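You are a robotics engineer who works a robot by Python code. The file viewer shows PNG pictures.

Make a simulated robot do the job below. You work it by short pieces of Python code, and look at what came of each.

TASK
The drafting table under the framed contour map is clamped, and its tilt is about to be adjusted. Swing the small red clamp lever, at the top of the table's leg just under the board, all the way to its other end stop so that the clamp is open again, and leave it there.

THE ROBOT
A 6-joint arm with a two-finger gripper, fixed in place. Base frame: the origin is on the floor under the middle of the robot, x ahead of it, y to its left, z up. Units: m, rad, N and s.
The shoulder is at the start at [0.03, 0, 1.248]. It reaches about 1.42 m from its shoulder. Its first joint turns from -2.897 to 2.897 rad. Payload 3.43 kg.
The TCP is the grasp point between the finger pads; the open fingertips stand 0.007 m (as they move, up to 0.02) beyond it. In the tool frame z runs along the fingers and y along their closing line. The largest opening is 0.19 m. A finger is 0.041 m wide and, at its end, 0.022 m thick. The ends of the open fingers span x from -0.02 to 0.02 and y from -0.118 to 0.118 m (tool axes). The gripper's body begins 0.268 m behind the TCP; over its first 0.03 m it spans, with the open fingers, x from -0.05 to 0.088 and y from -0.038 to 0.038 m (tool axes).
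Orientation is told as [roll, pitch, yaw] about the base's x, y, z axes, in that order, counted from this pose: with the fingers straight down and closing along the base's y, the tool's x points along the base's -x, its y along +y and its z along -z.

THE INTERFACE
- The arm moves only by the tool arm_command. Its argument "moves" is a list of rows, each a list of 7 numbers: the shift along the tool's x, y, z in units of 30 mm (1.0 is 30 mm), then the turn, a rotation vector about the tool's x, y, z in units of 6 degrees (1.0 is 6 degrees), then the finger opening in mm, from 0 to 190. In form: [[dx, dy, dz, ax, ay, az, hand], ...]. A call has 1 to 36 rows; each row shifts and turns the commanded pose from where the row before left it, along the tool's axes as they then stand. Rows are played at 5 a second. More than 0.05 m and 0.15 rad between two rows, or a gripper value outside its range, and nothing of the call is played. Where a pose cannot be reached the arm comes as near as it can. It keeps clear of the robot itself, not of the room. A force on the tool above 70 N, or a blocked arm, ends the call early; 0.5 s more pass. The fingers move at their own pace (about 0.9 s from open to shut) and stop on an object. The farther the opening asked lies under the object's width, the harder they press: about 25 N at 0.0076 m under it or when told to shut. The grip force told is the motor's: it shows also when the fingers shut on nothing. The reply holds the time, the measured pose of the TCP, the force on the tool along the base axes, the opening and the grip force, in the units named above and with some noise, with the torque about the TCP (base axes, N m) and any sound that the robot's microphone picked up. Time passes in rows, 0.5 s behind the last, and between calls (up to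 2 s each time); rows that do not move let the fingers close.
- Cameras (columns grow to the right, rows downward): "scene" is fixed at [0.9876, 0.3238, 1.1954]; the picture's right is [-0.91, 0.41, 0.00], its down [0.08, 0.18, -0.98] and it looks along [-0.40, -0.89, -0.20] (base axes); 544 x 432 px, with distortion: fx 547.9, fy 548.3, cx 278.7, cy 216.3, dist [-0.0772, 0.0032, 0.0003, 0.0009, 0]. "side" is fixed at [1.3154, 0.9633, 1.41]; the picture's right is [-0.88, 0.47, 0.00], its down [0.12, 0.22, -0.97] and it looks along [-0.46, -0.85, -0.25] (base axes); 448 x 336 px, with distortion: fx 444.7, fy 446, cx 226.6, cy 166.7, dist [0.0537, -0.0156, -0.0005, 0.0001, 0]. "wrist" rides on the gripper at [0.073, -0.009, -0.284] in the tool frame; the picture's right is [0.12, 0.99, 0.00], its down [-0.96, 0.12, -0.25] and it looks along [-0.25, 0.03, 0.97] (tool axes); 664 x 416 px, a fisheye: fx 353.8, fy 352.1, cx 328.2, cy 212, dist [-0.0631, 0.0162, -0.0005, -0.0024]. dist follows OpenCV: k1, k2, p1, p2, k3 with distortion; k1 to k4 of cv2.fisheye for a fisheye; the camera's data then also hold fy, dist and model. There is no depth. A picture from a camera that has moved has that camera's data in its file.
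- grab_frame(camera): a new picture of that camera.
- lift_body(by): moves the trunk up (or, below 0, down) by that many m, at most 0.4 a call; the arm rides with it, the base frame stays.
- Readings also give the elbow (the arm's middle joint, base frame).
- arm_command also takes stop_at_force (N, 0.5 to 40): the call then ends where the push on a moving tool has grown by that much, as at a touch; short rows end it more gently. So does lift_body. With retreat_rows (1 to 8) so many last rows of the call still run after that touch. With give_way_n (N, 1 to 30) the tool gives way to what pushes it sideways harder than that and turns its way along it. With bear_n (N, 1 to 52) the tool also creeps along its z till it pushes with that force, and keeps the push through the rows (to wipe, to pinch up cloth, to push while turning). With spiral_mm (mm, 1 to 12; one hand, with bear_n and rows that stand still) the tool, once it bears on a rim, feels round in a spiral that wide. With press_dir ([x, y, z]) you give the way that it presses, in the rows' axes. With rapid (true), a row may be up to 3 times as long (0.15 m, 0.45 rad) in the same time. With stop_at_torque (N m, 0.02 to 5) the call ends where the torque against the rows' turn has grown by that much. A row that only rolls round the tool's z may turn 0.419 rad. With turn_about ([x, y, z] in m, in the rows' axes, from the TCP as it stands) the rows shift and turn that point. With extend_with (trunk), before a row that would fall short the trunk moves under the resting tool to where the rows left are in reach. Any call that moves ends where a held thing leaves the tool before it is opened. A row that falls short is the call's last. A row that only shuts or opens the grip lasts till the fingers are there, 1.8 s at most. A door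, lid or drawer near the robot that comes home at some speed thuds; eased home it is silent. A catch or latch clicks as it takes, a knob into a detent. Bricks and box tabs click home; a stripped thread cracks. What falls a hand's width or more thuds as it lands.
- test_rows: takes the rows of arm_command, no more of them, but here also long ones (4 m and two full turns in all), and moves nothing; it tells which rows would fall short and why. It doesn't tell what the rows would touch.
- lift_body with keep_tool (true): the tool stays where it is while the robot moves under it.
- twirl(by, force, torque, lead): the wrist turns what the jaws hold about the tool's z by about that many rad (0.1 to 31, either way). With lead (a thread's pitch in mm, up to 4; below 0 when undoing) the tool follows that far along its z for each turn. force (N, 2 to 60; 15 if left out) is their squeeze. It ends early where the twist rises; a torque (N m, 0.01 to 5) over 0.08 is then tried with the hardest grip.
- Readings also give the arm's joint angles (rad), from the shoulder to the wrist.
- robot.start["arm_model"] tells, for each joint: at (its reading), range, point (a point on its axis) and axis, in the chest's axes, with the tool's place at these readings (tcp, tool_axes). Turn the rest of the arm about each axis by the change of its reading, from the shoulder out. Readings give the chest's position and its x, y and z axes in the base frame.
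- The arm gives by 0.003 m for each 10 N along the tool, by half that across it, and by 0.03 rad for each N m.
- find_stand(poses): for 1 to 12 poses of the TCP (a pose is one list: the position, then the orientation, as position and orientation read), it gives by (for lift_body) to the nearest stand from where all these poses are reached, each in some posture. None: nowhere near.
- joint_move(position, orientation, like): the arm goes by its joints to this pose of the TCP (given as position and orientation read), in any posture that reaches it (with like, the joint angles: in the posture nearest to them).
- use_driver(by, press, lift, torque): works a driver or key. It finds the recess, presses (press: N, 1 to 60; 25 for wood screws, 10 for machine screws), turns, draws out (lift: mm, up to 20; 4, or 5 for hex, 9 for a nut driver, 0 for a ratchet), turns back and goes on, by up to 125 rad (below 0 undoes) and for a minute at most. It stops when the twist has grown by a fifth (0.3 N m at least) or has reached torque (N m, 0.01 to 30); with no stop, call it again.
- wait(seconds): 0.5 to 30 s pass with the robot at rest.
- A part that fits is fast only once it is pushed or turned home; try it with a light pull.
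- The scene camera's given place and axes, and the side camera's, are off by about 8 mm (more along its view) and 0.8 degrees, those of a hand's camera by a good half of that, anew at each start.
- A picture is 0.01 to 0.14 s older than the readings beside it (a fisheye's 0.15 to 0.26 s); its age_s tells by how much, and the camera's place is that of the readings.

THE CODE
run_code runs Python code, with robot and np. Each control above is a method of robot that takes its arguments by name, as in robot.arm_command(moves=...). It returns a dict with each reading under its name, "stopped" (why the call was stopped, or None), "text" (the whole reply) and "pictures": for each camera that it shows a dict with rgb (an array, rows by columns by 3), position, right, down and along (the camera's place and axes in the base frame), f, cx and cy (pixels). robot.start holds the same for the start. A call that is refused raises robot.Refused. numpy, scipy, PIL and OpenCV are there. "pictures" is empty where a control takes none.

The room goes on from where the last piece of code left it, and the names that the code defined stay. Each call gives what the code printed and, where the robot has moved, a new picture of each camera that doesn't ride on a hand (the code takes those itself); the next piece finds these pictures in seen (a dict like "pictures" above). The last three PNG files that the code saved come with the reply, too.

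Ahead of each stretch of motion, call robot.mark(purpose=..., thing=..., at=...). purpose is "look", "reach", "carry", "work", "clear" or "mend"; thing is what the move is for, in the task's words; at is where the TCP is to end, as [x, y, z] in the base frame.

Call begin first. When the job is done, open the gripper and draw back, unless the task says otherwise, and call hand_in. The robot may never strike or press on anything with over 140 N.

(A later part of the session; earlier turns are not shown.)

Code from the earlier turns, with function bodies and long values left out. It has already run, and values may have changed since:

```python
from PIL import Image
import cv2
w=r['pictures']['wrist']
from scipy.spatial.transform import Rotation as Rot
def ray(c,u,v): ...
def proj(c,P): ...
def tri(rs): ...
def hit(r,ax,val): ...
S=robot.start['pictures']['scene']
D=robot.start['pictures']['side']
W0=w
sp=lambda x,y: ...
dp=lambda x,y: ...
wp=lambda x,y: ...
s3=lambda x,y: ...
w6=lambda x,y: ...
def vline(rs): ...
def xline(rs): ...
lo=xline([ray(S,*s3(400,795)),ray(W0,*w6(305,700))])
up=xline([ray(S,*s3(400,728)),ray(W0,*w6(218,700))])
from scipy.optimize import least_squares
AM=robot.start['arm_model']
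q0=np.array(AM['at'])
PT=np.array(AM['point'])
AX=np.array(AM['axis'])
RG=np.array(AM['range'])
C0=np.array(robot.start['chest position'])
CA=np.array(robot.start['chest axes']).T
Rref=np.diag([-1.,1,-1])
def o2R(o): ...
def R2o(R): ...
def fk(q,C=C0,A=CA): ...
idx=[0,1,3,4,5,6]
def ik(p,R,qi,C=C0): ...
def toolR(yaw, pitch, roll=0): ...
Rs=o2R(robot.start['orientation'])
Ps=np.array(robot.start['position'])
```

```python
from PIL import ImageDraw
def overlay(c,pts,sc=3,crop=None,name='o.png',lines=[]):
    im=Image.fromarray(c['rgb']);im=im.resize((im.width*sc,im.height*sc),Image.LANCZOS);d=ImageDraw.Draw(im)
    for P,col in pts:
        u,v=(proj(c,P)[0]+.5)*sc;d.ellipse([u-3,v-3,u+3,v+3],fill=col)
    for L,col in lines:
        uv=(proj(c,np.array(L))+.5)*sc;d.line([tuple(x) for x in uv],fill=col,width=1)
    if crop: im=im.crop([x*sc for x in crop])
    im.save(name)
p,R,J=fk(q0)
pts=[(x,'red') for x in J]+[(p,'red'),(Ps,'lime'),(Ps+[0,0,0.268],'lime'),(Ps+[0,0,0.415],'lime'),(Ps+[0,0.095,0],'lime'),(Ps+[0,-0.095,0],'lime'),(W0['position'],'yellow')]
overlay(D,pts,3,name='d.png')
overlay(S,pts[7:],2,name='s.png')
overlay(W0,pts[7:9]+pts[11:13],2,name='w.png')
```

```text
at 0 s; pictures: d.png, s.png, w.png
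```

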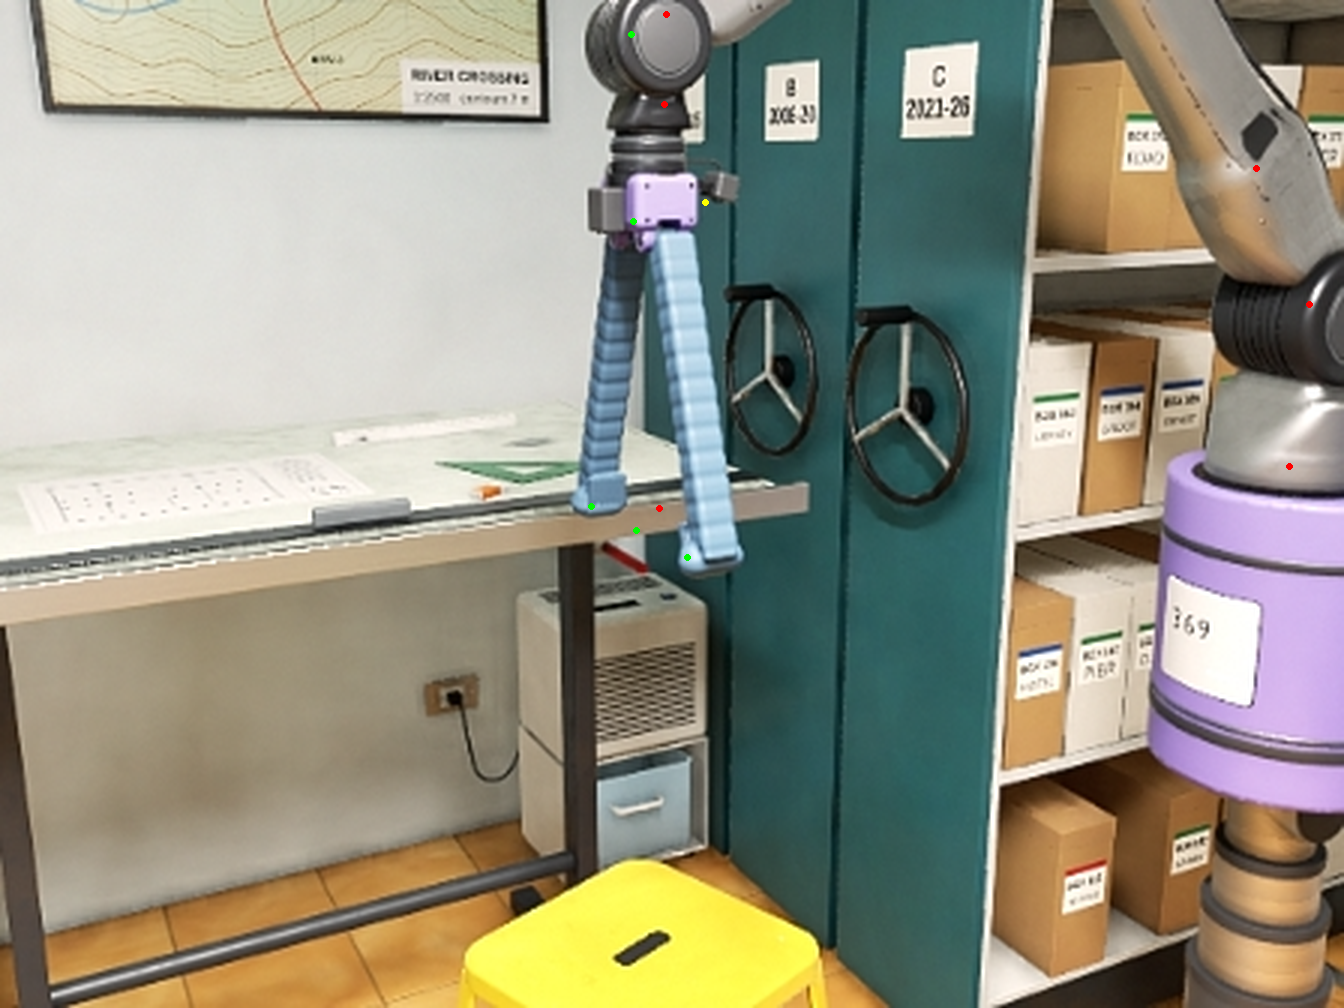

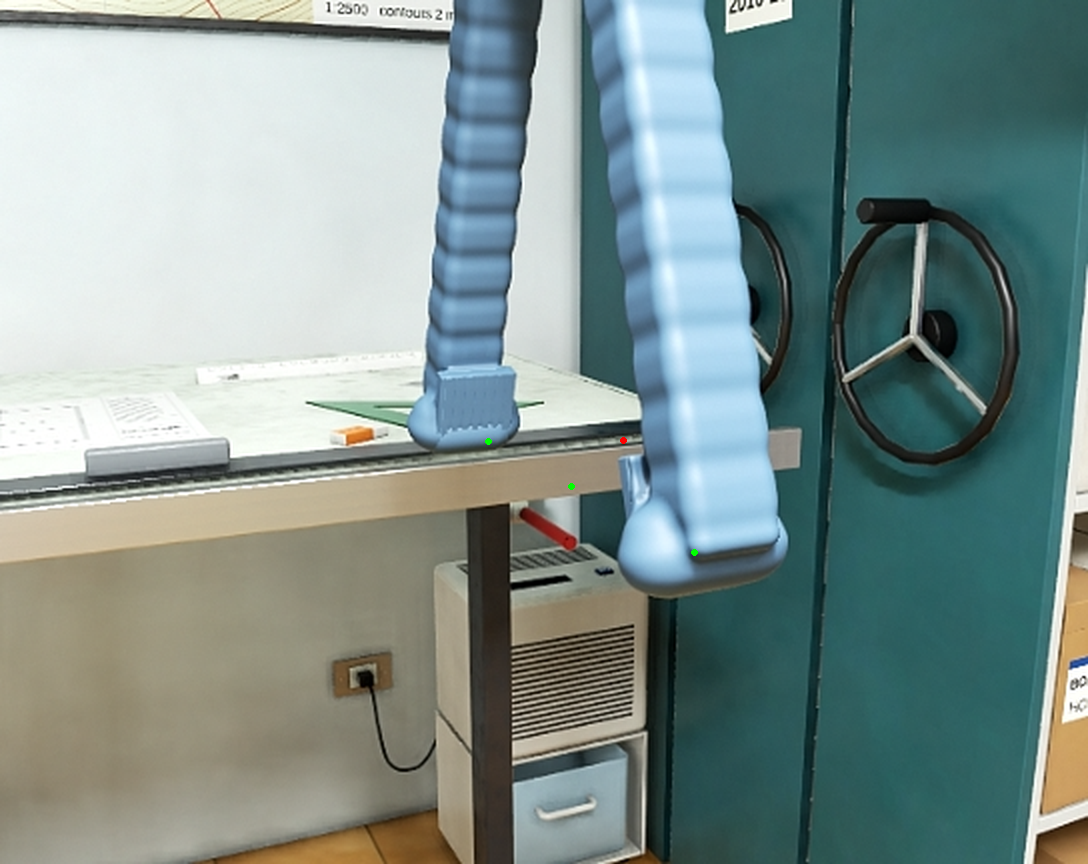

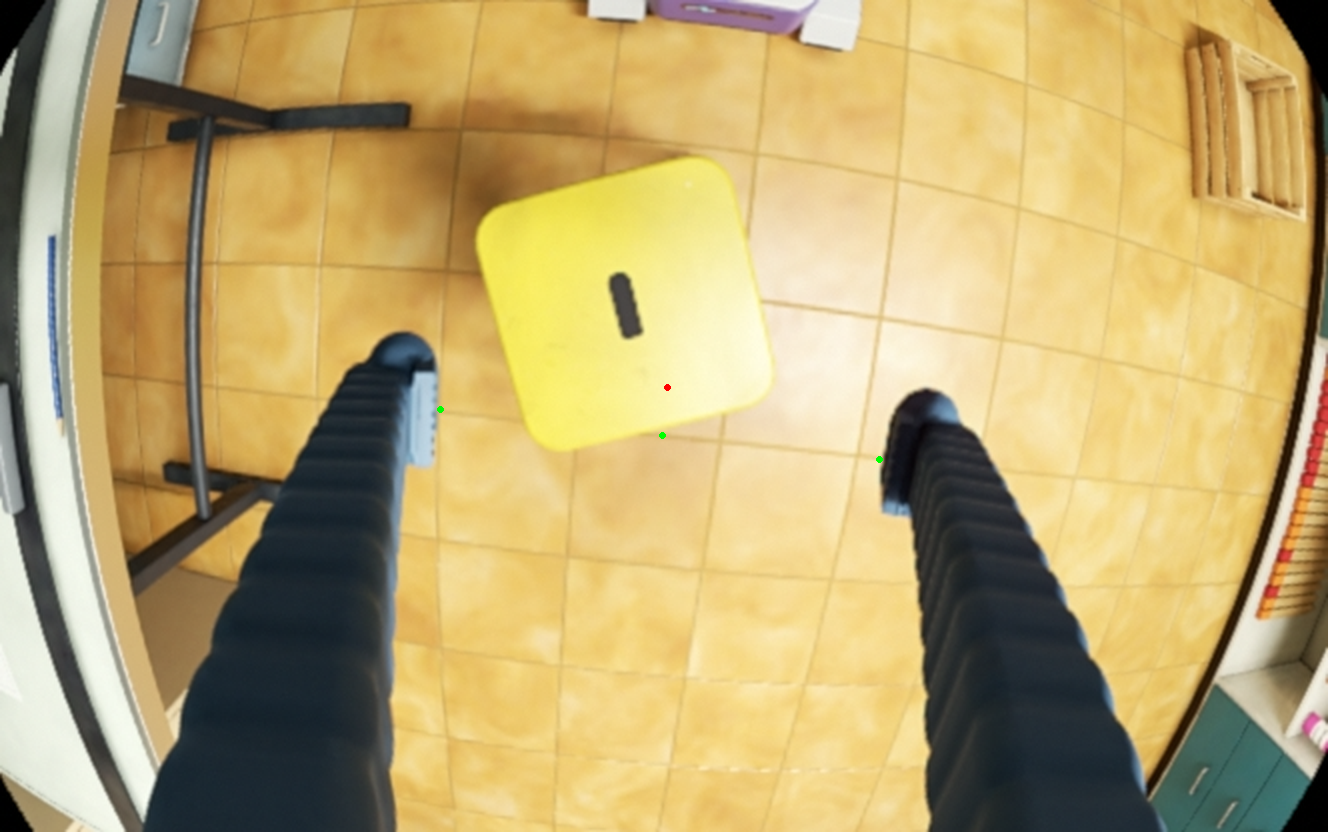

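```python
def rows_from(poses,P,R):
    rows=[]
    for p,Rn,h in poses:
        rows.append([*(R.T@(p-P)/0.03),*(Rot.from_matrix(R.T@Rn).as_rotvec()/np.radians(6)),float(h)])
        P,R=p,Rn
    return [[float(x) for x in r] for r in rows]
def slerp(Ra,Rb,s): return Ra@Rot.from_rotvec(Rot.from_matrix(Ra.T@Rb).as_rotvec()*s).as_matrix()
def ease(n):
    t=np.arange(1,n+1)/n; return 0.25*t+0.75*(1-np.cos(np.pi*t))/2
def bez(B,s):
    B=[np.array(b,float) for b in B]
    while len(B)>1: B=[a+(b-a)*s for a,b in zip(B,B[1:])]
    return B[0]
Pg=np.array([0.42,-0.64,0.80]);Rg=toolR(10,0)
poses=[(bez([Ps,[0.68,-0.22,0.90],[0.45,-0.42,0.80],Pg],s),slerp(Rs,Rg,min(1,s*1.05)),190+(60-190)*s) for s in ease(26)]
rows=rows_from(poses,Ps,Rs)
a=np.array(rows);print(np.linalg.norm(a[:,:3],axis=1).max()*.03,np.linalg.norm(a[:,3:6],axis=1).max()*.1047)
q=q0.copy()
for p,R,h in poses[1::2]:
    q,e=ik(p,R,q);print(p.round(3),(p-0.41*R[:,2]).round(3),q.round(2),round(e,3))
print(robot.test_rows(moves=rows)['text'])
```

```text
0.044173912176276135 0.12645961015290313
[ 0.797 -0.078  1.07 ] [ 0.812 -0.06   1.479] [ 0.08  0.67  0.    1.43 -0.05  1.07 -0.09] 0.0
[ 0.775 -0.102  1.043] [ 0.812 -0.054  1.448] [ 0.07  0.7   0.    1.46 -0.14  1.07 -0.11] 0.0
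[ 0.744 -0.138  1.007] [ 0.807 -0.044  1.402] [ 0.06  0.74  0.    1.51 -0.27  1.05 -0.11] 0.0
[ 0.703 -0.183  0.968] [ 0.791 -0.033  1.339] [ 0.04  0.78  0.    1.6  -0.45  1.03 -0.09] 0.0
[ 0.655 -0.236  0.927] [ 0.759 -0.024  1.262] [ 0.03  0.83  0.    1.71 -0.68  0.99 -0.03] 0.0
[ 0.603 -0.296  0.89 ] [ 0.709 -0.021  1.175] [ 0.03  0.91  0.    1.85 -0.95  0.98  0.11] 0.0
[ 0.552 -0.36   0.858] [ 0.645 -0.03   1.084] [ 0.04  1.03  0.    1.97 -1.25  1.03  0.29] 0.0
[ 0.507 -0.425  0.834] [ 0.572 -0.054  0.996] [ 0.09  1.17  0.    2.07 -1.53  1.16  0.45] 0.0
[ 0.472 -0.486  0.817] [ 0.498 -0.09   0.921] [ 0.18  1.32  0.    2.13 -1.76  1.36  0.55] 0.0
[ 0.446 -0.541  0.807] [ 0.432 -0.135  0.861] [ 0.31  1.46  0.    2.14 -1.94  1.6   0.57] 0.0
[ 0.431 -0.587  0.802] [ 0.379 -0.18   0.819] [ 0.47  1.56  0.    2.12 -2.12  1.82  0.5 ] 0.0
[ 0.423 -0.62   0.8  ] [ 0.352 -0.216  0.8  ] [ 0.58  1.59  0.    2.09 -2.25  1.94  0.42] 0.0
[ 0.42 -0.64  0.8 ] [ 0.349 -0.236  0.8  ] [ 0.63  1.59  0.    2.08 -2.3   1.94  0.38] 0.0
every row is in reach
at 0 s; pictures: scene, side
```

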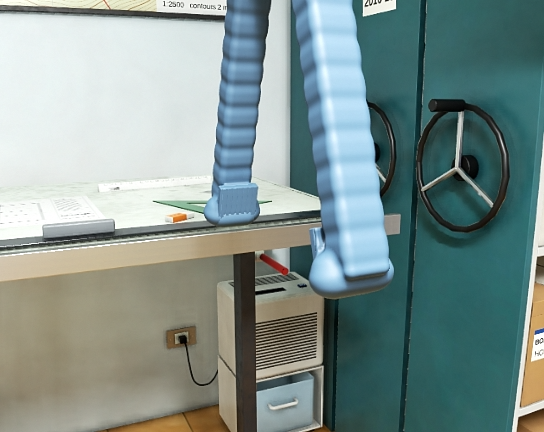

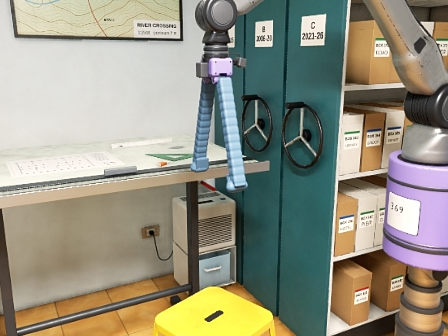

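```python
robot.mark(purpose='reach',thing='red clamp lever',at=Pg.tolist())
r=robot.arm_command(moves=rows);print(r['text'])
Pc,Rc=Pg.copy(),Rg.copy()
W1=robot.grab_frame(camera='wrist')['pictures']['wrist'];print({a:b for a,b in W1.items() if a!='rgb'})
Image.fromarray(W1['rgb']).resize((1328,832),Image.LANCZOS).save('w.png')
r1=r
```

```text
clock: 6.3
position: [0.417, -0.6413, 0.7993]
orientation: [1.84, 1.568, -2.697]
ft_force: [0.0, 0.5, -0.5]
ft_torque: [0.01, 0.02, -0.02]
opening: 0.0602
grip_force: 0.0
joint angles: [0.661, 1.588, 0.0, 2.114, -2.321, 1.981, 0.415]
elbow: [0.4793, -0.3497, 1.1931]
joints allow a turn about the tool's z of: [2.618, -3.316]
trunk travel left (down, up): [-0.225, 0.215]
chest position: [0.0258, -0.0001, 1.2496]
chest axes: [[0.9998, 0.0, -0.0207], [0.0, 1.0, 0.0001], [0.0207, -0.0001, 0.9998]]
{'position': array([ 0.3776, -0.3605,  0.8709]), 'right': array([-0.9769, -0.175 ,  0.1229]), 'down': array([-0.1609,  0.2229, -0.9614]), 'along': array([ 0.1408, -0.959 , -0.2458]), 'f': 353.8, 'cx': 328.2, 'cy': 212.0, 'fy': 352.1, 'dist': array([-0.0631,  0.0162, -0.0005, -0.0024]), 'model': 'fisheye', 'age_s': 0.218}
at 6 s; pictures: scene, side, w.png
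```

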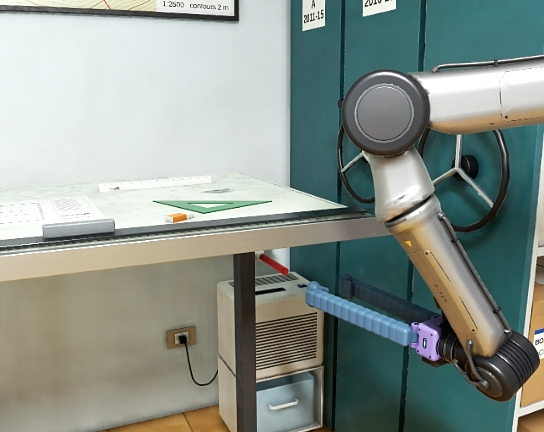

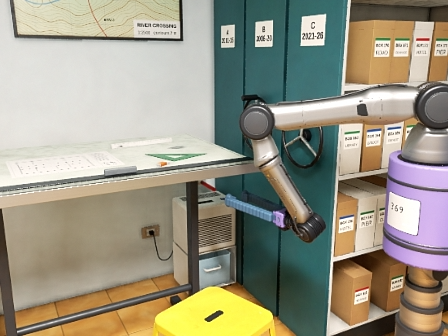

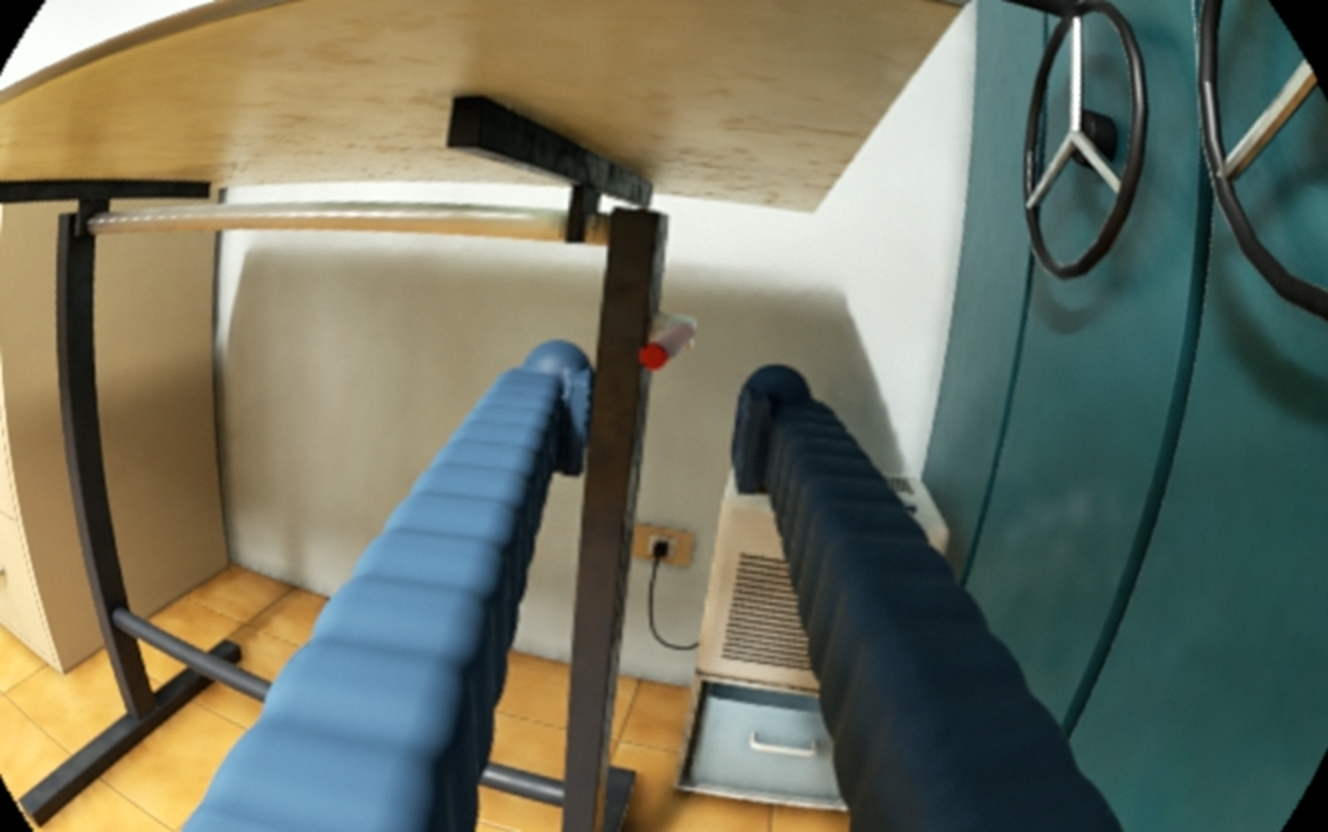

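```python
ims=[robot.grab_frame(camera='wrist')['pictures']['wrist'] for i in range(6)]
W1=dict(ims[-1]);W1['rgb']=np.mean([i['rgb'] for i in ims],0).astype(np.uint8)
print([i['position'] for i in ims])
Image.fromarray(W1['rgb'][135:205,290:370]).resize((80*14,70*14),Image.BICUBIC).save('w.png')
def avg(cam,n=6):
    ims=[robot.grab_frame(camera=cam)['pictures'][cam] for i in range(n)]
    c=dict(ims[-1]);c['rgb']=np.mean([i['rgb'] for i in ims],0).astype(np.uint8);return c
S1=avg('scene');D1=avg('side')
Image.fromarray(S1['rgb'][240:320,225:365]).resize((140*10,80*10),Image.BICUBIC).save('s.png')
Image.fromarray(D1['rgb'][170:220,180:260]).resize((80*14,50*14),Image.BICUBIC).save('d.png')
```

```text
[array([ 0.3776, -0.3605,  0.8709]), array([ 0.3776, -0.3605,  0.8709]), array([ 0.3776, -0.3605,  0.8709]), array([ 0.3776, -0.3605,  0.8709]), array([ 0.3776, -0.3605,  0.8709]), array([ 0.3776, -0.3605,  0.8709])]
at 6 s; pictures: w.png, s.png, d.png
```

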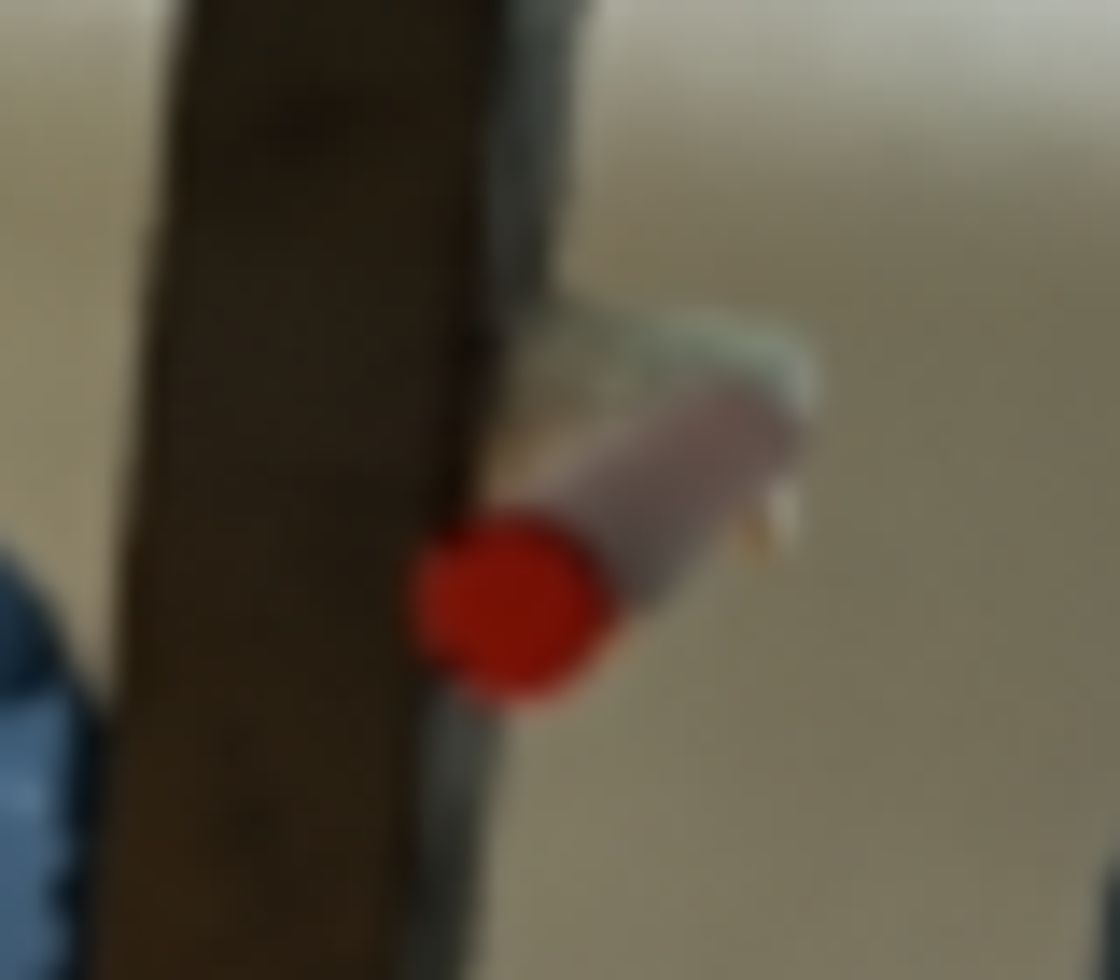

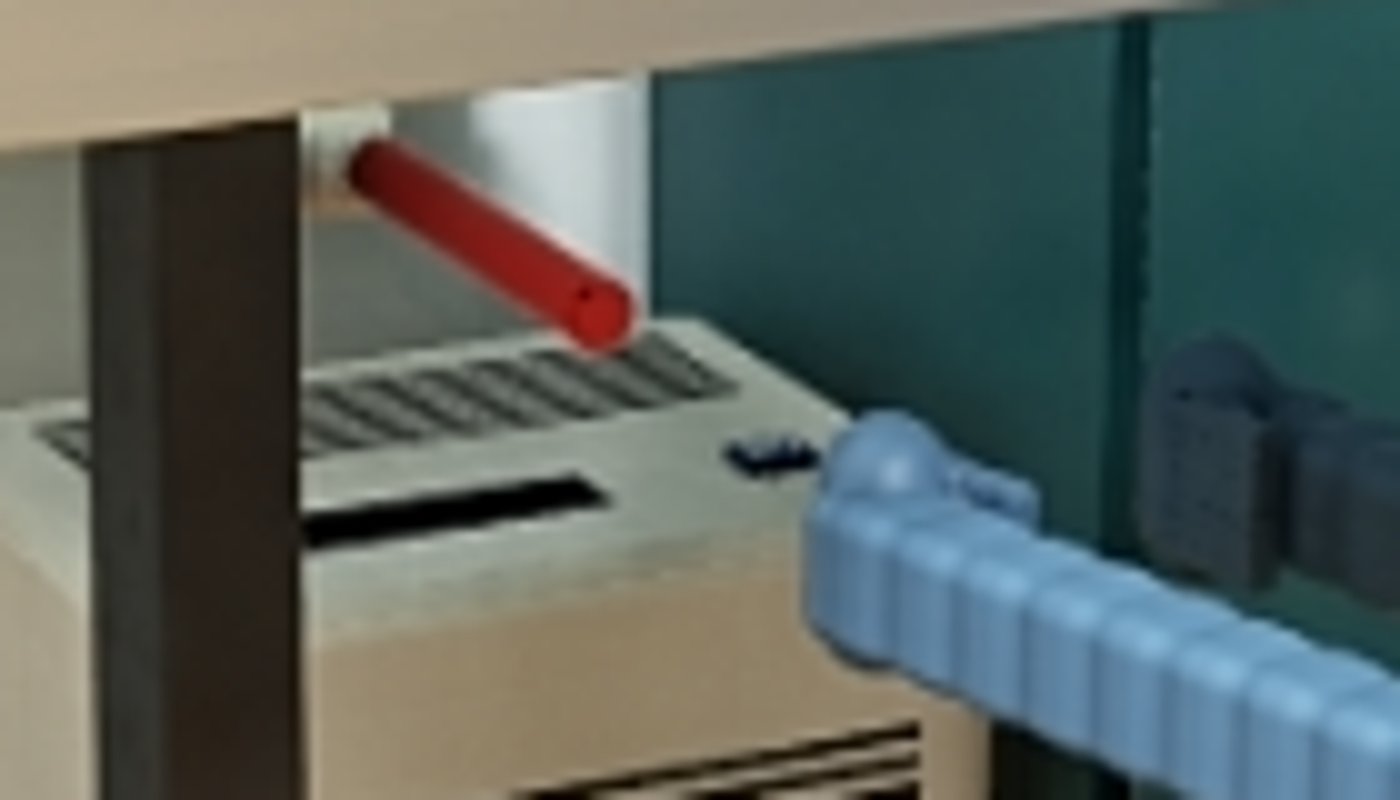

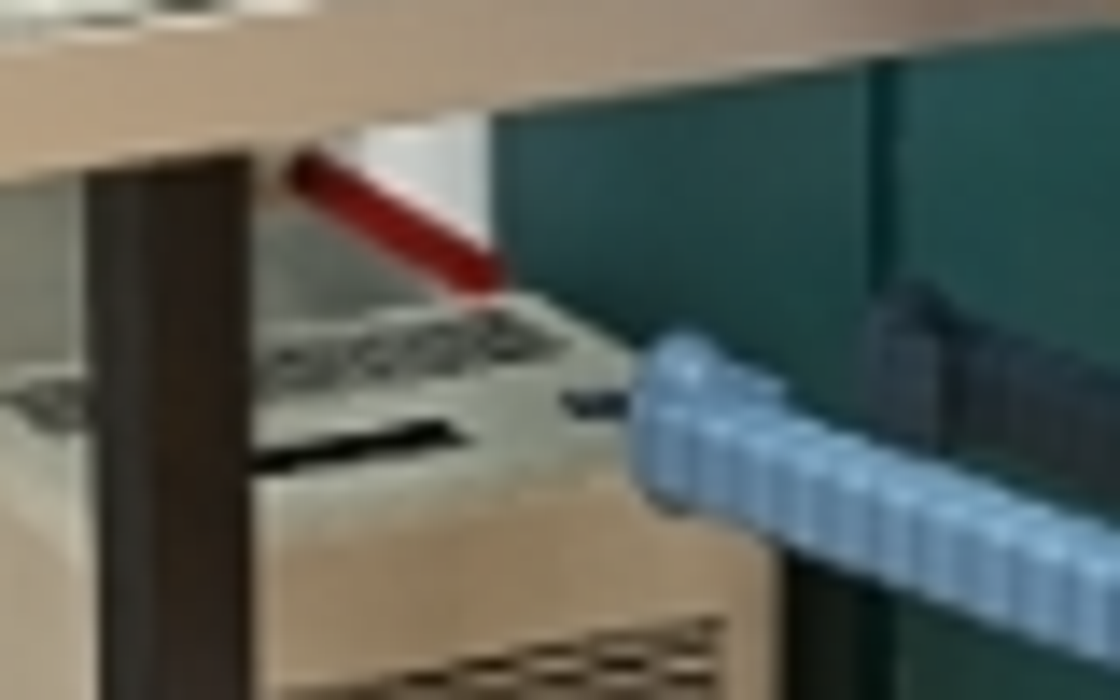

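```python
def z(x0,y0,k): return lambda x,y:(x0+x/k-.5,y0+y/k-.5)
w1=z(290,135,14);s1=z(225,240,10);d1=z(180,170,14)
R1=o2R(r1['orientation']);P1=np.array(r1['position'])
views={'S':(S,'S',None),'D':(D,'D',None),'W0':(W0,'W',Rs),'W1':(W1,'W',R1)}
def corr(c,x,Rt=None):
    c=dict(c);t=x[:3];rv=x[3:]
    if Rt is not None: t=Rt@t;rv=Rt@rv
    M=Rot.from_rotvec(rv).as_matrix()
    c['position']=c['position']+t
    for k in('right','down','along'): c[k]=M@c[k]
    return c
pobs={'tip':[('W1',w1(510,607)),('S',s1(600,320)),('D',d1(482,280))],
'root':[('W1',w1(745,435)),('S',s1(372,165)),('D',d1(308,173))],
'plug':[('W1',wp(660,548)),('S',s3(547,1017)),('D',s3(455,697))],
'handle':[('W1',wp(783,749)),('S',s3(850,1219)),('D',s3(638,808)),('W0',w6(490,70))],
'farcorner':[('W1',wp(815,212))],
'wheelB':[('W1',wp(1076,138)),('D',s3(768,372))],
'wheelC':[('S',s3(1370,508)),('D',s3(903,408))],
'wheelCh':[('S',s3(1298,316)),('D',s3(863,318))],
'spokeC':[('S',s3(1266,570)),('D',s3(854,440)),('W1',wp(1226,172))],
'corner':[('S',s3(1200,700)),('D',s3(808,512))],
'bar1':[('W0',wp(207,120)),('D',s3(575,862))],
'bar2':[('W0',wp(203,518)),('W1',wp(117,615))],
'slot':[('W0',wp(625,305)),('D',s3(642,947))]}
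del pobs['farcorner']
init={'tip':[.46,-.82,.8],'root':[.46,-.94,.8],'plug':[.5,-1.5,.3],'handle':[.3,-1.2,.15],'wheelB':[.05,-1.1,1],'wheelC':[.05,-.7,1],'wheelCh':[.15,-.7,1.15],'spokeC':[.05,-.85,.95],'corner':[.35,-.51,.95],'bar1':[.52,-.95,.2],'bar2':[1.3,-.95,.2],'slot':[.79,-.1,.64]}
lobs={'FL':[('W1',w1(185,0)),('W1',w1(88,980)),('W1',wp(564,820)),('S',s1(160,300)),('D',d1(150,400))],
'FR':[('W1',w1(495,0)),('W1',w1(398,980)),('S',s1(300,300)),('S',s3(771,1280)),('D',d1(250,400)),('D',s3(598,850)),('W0',w6(385,223)),('W0',w6(800,335))],
'BR':[('W1',w1(588,0)),('W1',w1(470,980))],
'BL':[('S',s1(88,300)),('D',d1(93,400))]}
eobs={'lo':[('S',s3(400,795)),('S',s3(0,843)),('S',s3(1200,700)),('D',s3(808,512)),('D',s3(10,626)),('W0',w6(305,700)),('W0',w6(415,10)),('W0',wp(130,585))]}
# finger bulbs: (view, pose, opening, sx, sy, px)
fobs=[('W1',1,.06,1,-1,wp(558,372)),('W1',1,.06,1,1,wp(777,397)),('S',1,.06,1,-1,s1(885,470)),('S',1,.06,1,1,s1(1215,400)),('D',1,.06,1,-1,d1(685,375)),('D',1,.06,1,1,d1(912,325)),
('W0',0,.19,1,-1,wp(402,362)),('W0',0,.19,1,1,wp(926,420)),('S',0,.19,-1,-1,s3(646,640)),('S',0,.19,1,-1,s3(750,632)),('S',0,.19,-1,1,s3(985,835)),('S',0,.19,1,1,s3(1130,820)),('D',0,.19,-1,-1,s3(586,501)),('D',0,.19,1,1,s3(728,555))]
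tposes={0:(Ps,Rs),1:(P1,R1)}
names=list(pobs)
def unpack(x):
    cc={'S':x[:6],'D':x[6:12],'W':x[12:18]}
    cams={k:corr(c,cc[g],Rt) for k,(c,g,Rt) in views.items()}
    return cams,x[18:23],x[23:25],x[25:30],{n:x[30+3*i:33+3*i] for i,n in enumerate(names)}
def res(x):
    cams,leg,edge,fg,P=unpack(x);out=[]
    for k,s,a in((0,.008,.8),(6,.008,.8),(12,.004,.4)):
        out+=list(x[k:k+3]/s)+list(x[k+3:k+6]/np.radians(a))
    for n,ob in pobs.items():
        sg=0.5 if n in('tip','root') else 1.2
        for v,uv in ob: out+=list((proj(cams[v],P[n])[0]-uv)/sg)
    ex=np.array([np.cos(leg[4]),np.sin(leg[4]),0]);ey=np.array([-ex[1],ex[0],0])
    for n,ob in lobs.items():
        c=np.array([leg[0],leg[1],0])+ex*leg[2]/2*(1 if n[1]=='L' else -1)+ey*leg[3]/2*(1 if n[0]=='F' else -1)
        for v,uv in ob:
            o,d=ray(cams[v],*uv);nn=np.cross(c-o,[0,0,1]);nn/=np.linalg.norm(nn);out.append(nn@d*cams[v]['f']/0.6)
    for v,uv in eobs['lo']:
        o,d=ray(cams[v],*uv);nn=np.cross(np.array([.5,*edge])-o,ex);nn/=np.linalg.norm(nn);out.append(nn@d*cams[v]['f']/0.7)
    out.append(((P['tip']-P['root'])@ex)/0.002)
    for v,k,op,sx,sy,uv in fobs:
        Pt,Rt=tposes[k];zz=fg[2] if op>.1 else fg[3];b=fg[1] if op>.1 else fg[4]
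        out+=list((proj(cams[v],Pt+Rt@np.array([sx*fg[0],sy*(op/2+b),zz]))[0]-uv)/(1.0 if v=='D' else 1.5))
    return np.array(out)
x0=np.r_[np.zeros(18),.5,-.95,.04,.05,0,-.51,.95,.011,.012,-.004,.005,.012,np.concatenate([init[n] for n in names])]
sol=least_squares(res,x0,loss='soft_l1',x_scale=0.01);cams,leg,edge,fg,P=unpack(sol.x)
sd=np.sqrt(np.diag(np.linalg.inv(sol.jac.T@sol.jac)))
np.set_printoptions(suppress=True,precision=4,linewidth=150)
print(sol.x[:18].reshape(3,6));print('leg',leg,sd[18:23]);print('edge',edge,sd[23:25]);print('fg',fg)
for i,n in enumerate(names):print(n,P[n],sd[30+3*i:33+3*i])
print(res(sol.x).round(1))
```

```text
[[ 0.0028  0.0025  0.0031  0.0057 -0.0016 -0.0159]
 [ 0.0088 -0.0004 -0.0035 -0.0057  0.0029  0.0026]
 [-0.0007  0.0002  0.0022 -0.0014 -0.004   0.0113]]
leg [ 0.4971 -0.9444  0.037   0.0549 -0.004 ] [0.0014 0.0045 0.001  0.0045 0.0062]
edge [-0.5098  0.9476] [0.0059 0.0029]
fg [ 0.0177  0.0155 -0.0049 -0.0022  0.0148]
tip [ 0.4501 -0.7973  0.8005] [0.0012 0.0041 0.0015]
root [ 0.4483 -0.9381  0.802 ] [0.0015 0.0051 0.0018]
plug [ 0.5199 -1.5298  0.3374] [0.0042 0.0182 0.0092]
handle [ 0.2528 -1.2172  0.1652] [0.0055 0.0154 0.0118]
wheelB [ 0.0975 -1.0168  1.0508] [0.0077 0.0163 0.0046]
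wheelC [ 0.0898 -0.634   1.0466] [0.0398 0.0448 0.0085]
wheelCh [ 0.1853 -0.616   1.1912] [0.0318 0.039  0.0035]
spokeC [ 0.1065 -0.7313  0.9843] [0.0053 0.0073 0.0024]
corner [ 0.3444 -0.5047  0.9487] [0.0456 0.0606 0.0185]
bar1 [ 0.517  -0.9441  0.254 ] [0.0077 0.0179 0.0156]
bar2 [ 1.3105 -0.9383  0.2644] [0.0107 0.0093 0.0107]
slot [ 0.7966 -0.1     0.65  ] [0.0029 0.003  0.0056]
[ 0.4  0.3  0.4  0.4 -0.1 -1.1  1.1 -0.  -0.4 -0.4  0.2  0.2 -0.2  0.   0.5 -0.2 -0.6  1.6  0.2 -0.1  0.2  0.1 -0.3  0.3 -0.2  0.1  0.2 -0.2 -0.5
 -0.2  0.  -0.2 -0.1  0.   0.2  0.3 -0.   0.6  0.1 -0.4  0.4  0.1 -0.7  0.5  0.2 -0.1 -0.6  0.2 -0.1 -0.1  0.2  0.3  0.1  0.1 -0.3 -0.2  0.1  0.1
  0.4 -0.2 -0.2 -0.   0.   0.1 -0.1 -0.2  0.3 -0.5 -1.  -0.2  0.3  0.   0.1 -0.2 -0.3  0.4  0.9  0.1 -0.   0.1  0.5 -0.3 -0.6 -1.   0.4  0.4  0.9
 -0.4 -0.2  0.5 -0.6  0.3 -0.4 -0.  -0.1  0.5  0.   0.  -0.5 -1.1  0.5 -0.2 -0.3  0.6 -0.2 -1.   0.  -1.4  0.8  0.1  0.2 -0.5  0.5  0.2  0.2 -0.2
  0.4  1.5 -0.1  0.7 -0.2  0.1 -0.9 -0.1  0.4  0.4 -0.1 -1.2 -1.9  1.  -0.   0.7]
at 6 s; pictures: none, as the robot has not moved
```

```python
Sc=corr(S1,sol.x[:6]);Dc=corr(D1,sol.x[6:12]);XW=sol.x[12:18].copy();XS=sol.x[:6].copy();XD=sol.x[6:12].copy()
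q1=np.array(r1['joint angles'])
p,R,J=fk(q1,np.array(r1['chest position']),np.array(r1['chest axes']).T)
print(p,P1,R1.T@(P1-p),Rot.from_matrix(R1.T@R).as_rotvec());print(J,r1['elbow'])
p0,R0_,J0=fk(q0);print(Rs.T@(Ps-p0),Rot.from_matrix(Rs.T@R0_).as_rotvec())
pts=[(x,'red') for x in J]+[(p,'red'),(P1,'lime'),(P1-0.268*R1[:,2],'lime'),(P1-0.41*R1[:,2],'lime'),(np.array(r1['elbow']),'yellow')]
overlay(Sc,pts,3,crop=(280,40,544,432),name='s.png')
overlay(Dc,pts,5,crop=(200,60,448,260),name='d.png')
D0c=corr(D,XD)
overlay(D0c,[(x,'red') for x in J0]+[(p0,'red'),(Ps,'lime'),(Ps-0.268*Rs[:,2],'lime'),(Ps-0.41*Rs[:,2],'lime')],5,crop=(180,0,448,200),name='d0.png')
```

```text
[ 0.401  -0.6413  0.8083] [ 0.417  -0.6413  0.7993] [-0.009  -0.0158  0.0028] [-0.0009  0.0047  0.0184]
[[ 0.0299 -0.0001  1.0711]
 [ 0.03   -0.0001  1.2491]
 [ 0.1649 -0.1051  1.2462]
 [ 0.4792 -0.3495  1.1943]
 [ 0.4516 -0.3279  1.0538]
 [ 0.329  -0.2325  0.8061]
 [ 0.3411 -0.3014  0.8065]] [0.4793, -0.3497, 1.1931]
[-0.0237  0.0008  0.0165] [ 0.0003 -0.0212 -0.0009]
at 6 s; pictures: s.png, d.png, d0.png
```

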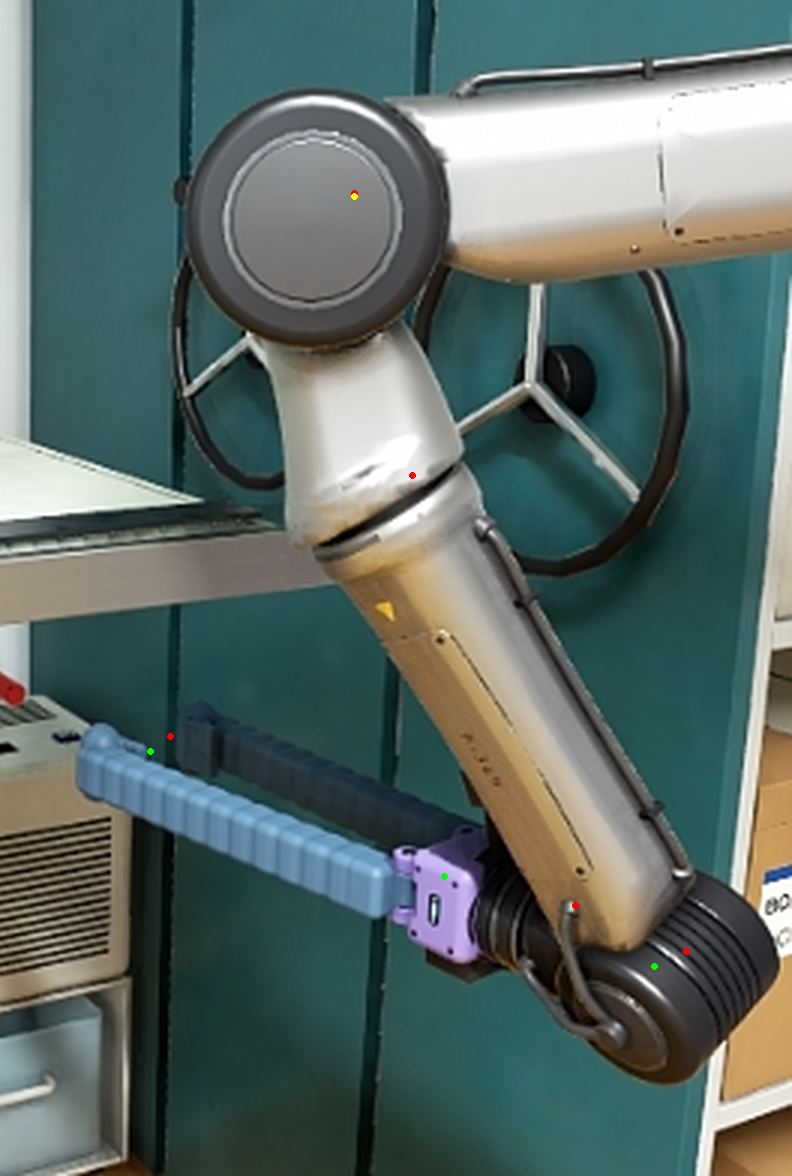

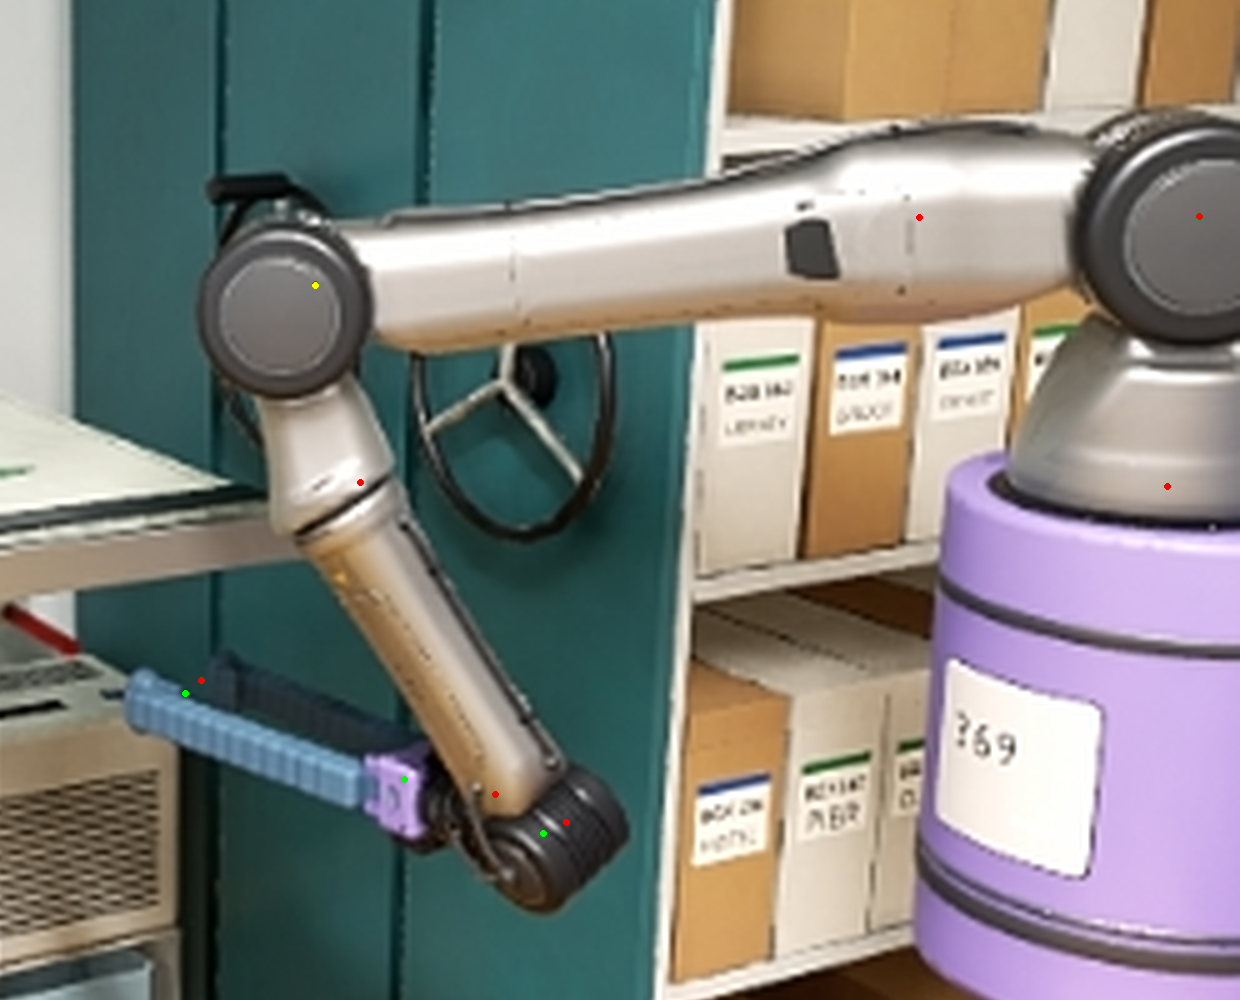

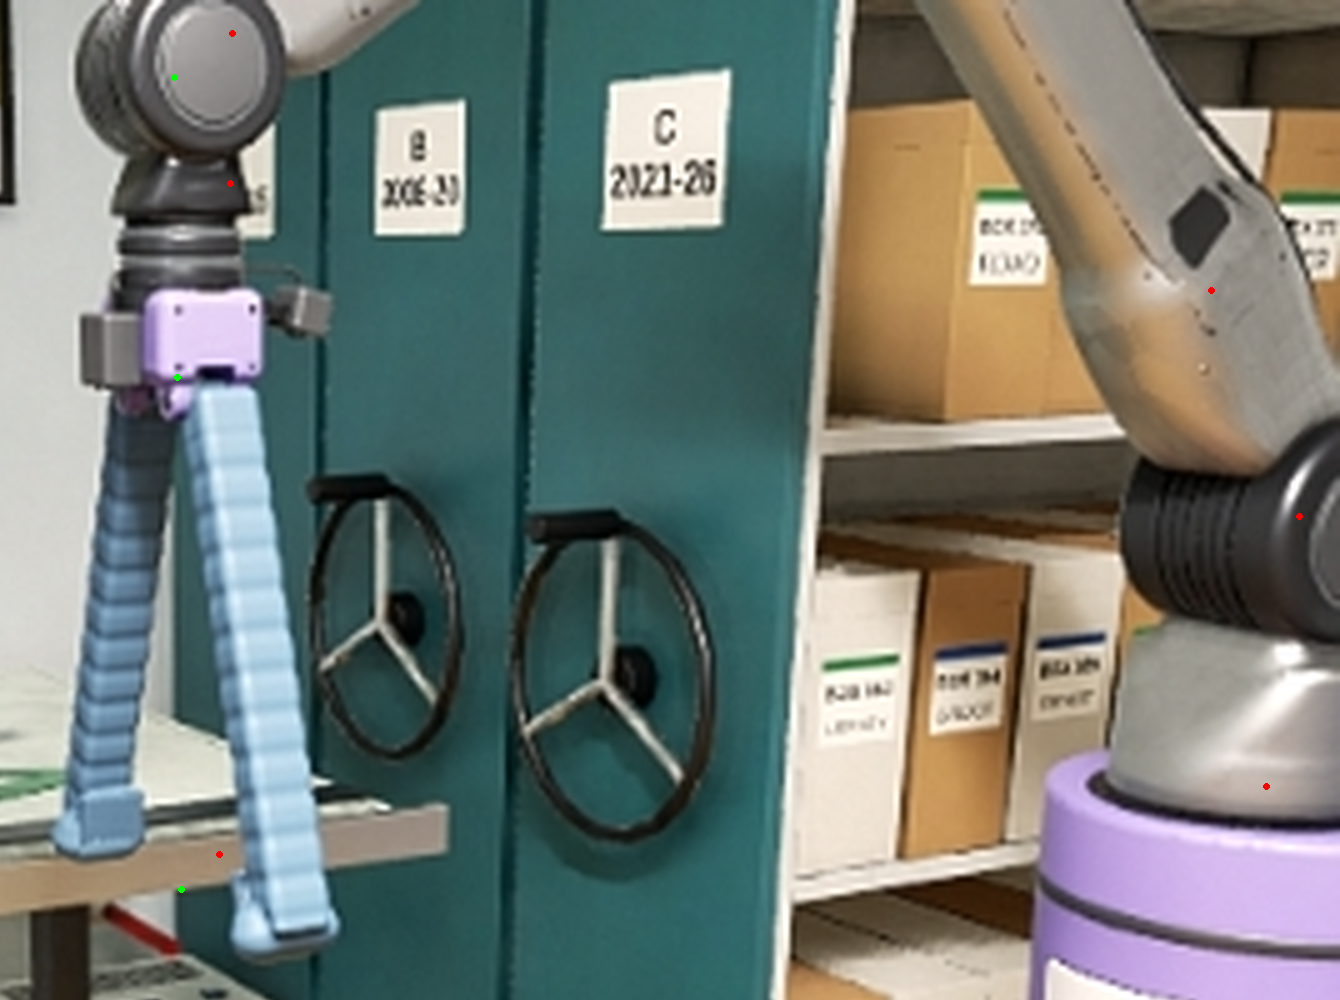

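```python
HUB=np.array([0.449,-0.948,0.801])
def boxd(p,lo,hi): return np.linalg.norm(np.maximum(0,np.maximum(lo-p,p-hi)),axis=-1)
BLO=np.array([0.33,-1.35,0.945]);BHI=np.array([1.5,-0.505,1.0])
def clear(q,C):
    p,R,J=fk(q,C)
    rad=J[3]-J[1];rad[2]=0;rad/=np.linalg.norm(rad);lat=np.cross([0,0,1],rad)
    seg=lambda a,b:a+(b-a)*np.linspace(0,1,15)[:,None]
    o=0.02*rad
    ds=[boxd(seg(J[3]+.05*lat,J[3]-.05*lat),BLO,BHI).min()-.065,
        boxd(seg(J[3],J[4]+o),BLO,BHI).min()-.05,boxd(seg(J[4]+o,J[5]+o),BLO,BHI).min()-.047,
        boxd(J[5]+o,BLO,BHI)-.075,boxd(seg(J[1],J[3]),BLO,BHI).min()-.055]
    return min(ds),J
def tcp_for(th,R,op=0.04,r=0.125,sgn=1):
    # th>0: down. pushing finger's bulb lies on the rod
    t=np.radians(th);u=np.array([0,np.cos(t),-np.sin(t)]);n=np.array([0,np.sin(t),np.cos(t)])*sgn
    up=R[:,1]*np.sign(R[2,1])*sgn
    return HUB+r*u+n*0.022-up*(op/2+0.014)-R[:,2]*0.0
qs=q1.copy();qs[6]+=1.57
for dz in (0,0.1,0.15,0.2):
  for yaw in (0,8):
    for pit in (0,8,15):
        R=toolR(yaw,pit,90);C=C0+[0,0,dz];out=[];q=qs
        for th in (-60,-30,0,30,60,90):
            q,e=ik(tcp_for(th,R,sgn=1 if th>=0 else -1),R,q,C);c,J=clear(q,C)
            out.append('%5.3f/%.2f/%.2f%s'%(c,q[3],q[5],'!' if e>.002 else ' '))
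        print(dz,yaw,pit,*out)
```

```text
0 0 0 -0.034/1.82/1.55  0.025/1.82/1.61  0.025/1.67/1.62  0.019/1.53/1.60  -0.001/1.34/1.54  -0.025/1.12/1.43 
0 0 8 -0.007/1.74/1.71  0.023/1.72/1.76  0.018/1.54/1.74  0.018/1.38/1.71  0.016/1.16/1.63  0.016/0.90/1.50 
0 0 15 -0.013/1.65/1.83  0.016/1.62/1.87  0.010/1.41/1.83  0.025/1.22/1.79  0.030/0.95/1.68  0.038/0.73/1.52!
0 8 0 -0.039/1.91/1.62  0.012/1.90/1.69  0.006/1.76/1.70  -0.005/1.62/1.68  -0.025/1.43/1.60  -0.047/1.22/1.48 
0 8 8 -0.020/1.83/1.78  0.005/1.81/1.84  -0.004/1.63/1.82  -0.006/1.47/1.78  -0.006/1.25/1.69  -0.006/1.01/1.55 
0 8 15 -0.028/1.73/1.89  -0.004/1.70/1.95  -0.013/1.49/1.90  0.004/1.31/1.85  0.013/1.06/1.73  0.038/0.80/1.56!
0.1 0 0 -0.034/1.68/1.57  0.025/1.64/1.61  0.030/1.46/1.60  0.032/1.28/1.56  0.020/1.03/1.46  0.004/0.77/1.32!
0.1 0 8 -0.007/1.57/1.71  0.025/1.53/1.74  0.029/1.30/1.70  0.038/1.09/1.64  0.034/0.87/1.52! 0.001/0.79/1.38!
0.1 0 15 -0.011/1.45/1.81  0.023/1.40/1.84  0.028/1.12/1.77  0.048/0.91/1.69! 0.030/0.88/1.57! -0.001/0.80/1.43!
0.1 8 0 -0.039/1.76/1.64  0.011/1.73/1.69  0.011/1.55/1.68  0.008/1.38/1.63  -0.004/1.14/1.52  -0.017/0.87/1.37 
0.1 8 8 -0.020/1.66/1.78  0.007/1.61/1.82  0.007/1.39/1.77  0.014/1.19/1.71  0.017/0.94/1.57! -0.012/0.85/1.42!
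0.1 8 15 -0.026/1.54/1.88  0.003/1.49/1.91  0.006/1.22/1.83  0.031/0.98/1.74  0.014/0.94/1.62! -0.014/0.85/1.47!
0.15 0 0 -0.034/1.59/1.57  0.026/1.54/1.61  0.035/1.34/1.58  0.041/1.13/1.52  0.033/0.88/1.40! -0.006/0.79/1.26!
0.15 0 8 -0.006/1.47/1.70  0.028/1.41/1.73  0.037/1.15/1.67  0.051/0.93/1.59! 0.029/0.89/1.46! -0.007/0.81/1.33!
0.15 0 15 -0.009/1.34/1.79  0.028/1.26/1.81  0.043/0.94/1.72  0.046/0.94/1.63! 0.026/0.90/1.51! -0.009/0.83/1.38!
0.15 8 0 -0.039/1.67/1.64  0.012/1.63/1.68  0.016/1.43/1.65  0.019/1.23/1.59  0.013/0.96/1.46  -0.021/0.86/1.30!
0.15 8 8 -0.019/1.55/1.77  0.011/1.50/1.80  0.017/1.25/1.73  0.030/1.01/1.65  0.009/0.96/1.51! -0.022/0.87/1.36!
0.15 8 15 -0.022/1.42/1.86  0.010/1.36/1.88  0.020/1.05/1.77  0.026/1.00/1.69! 0.006/0.96/1.56! -0.024/0.87/1.41!
0.2 0 0 -0.034/1.48/1.56  0.027/1.43/1.59  0.041/1.19/1.54  0.052/0.94/1.47  0.024/0.90/1.34! -0.018/0.81/1.20!
0.2 0 8 -0.005/1.35/1.68  0.032/1.28/1.70  0.047/0.97/1.61  0.049/0.95/1.53! 0.022/0.91/1.40! -0.018/0.83/1.27!
0.2 0 15 -0.005/1.20/1.76  0.035/1.11/1.77  0.045/0.94/1.66! 0.045/0.96/1.57! 0.020/0.92/1.45! -0.019/0.84/1.32!
0.2 8 0 -0.039/1.57/1.63  0.015/1.52/1.66  0.023/1.29/1.61  0.033/1.06/1.53  0.009/0.97/1.39! -0.030/0.87/1.24!
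0.2 8 8 -0.017/1.44/1.75  0.016/1.37/1.77  0.029/1.08/1.68  0.032/1.02/1.58! 0.007/0.97/1.45! -0.030/0.88/1.30!
0.2 8 15 -0.018/1.29/1.83  0.018/1.21/1.84  0.028/1.01/1.71! 0.028/1.02/1.62! 0.005/0.98/1.49! -0.031/0.89/1.35!
at 6 s; pictures: none, as the robot has not moved
```

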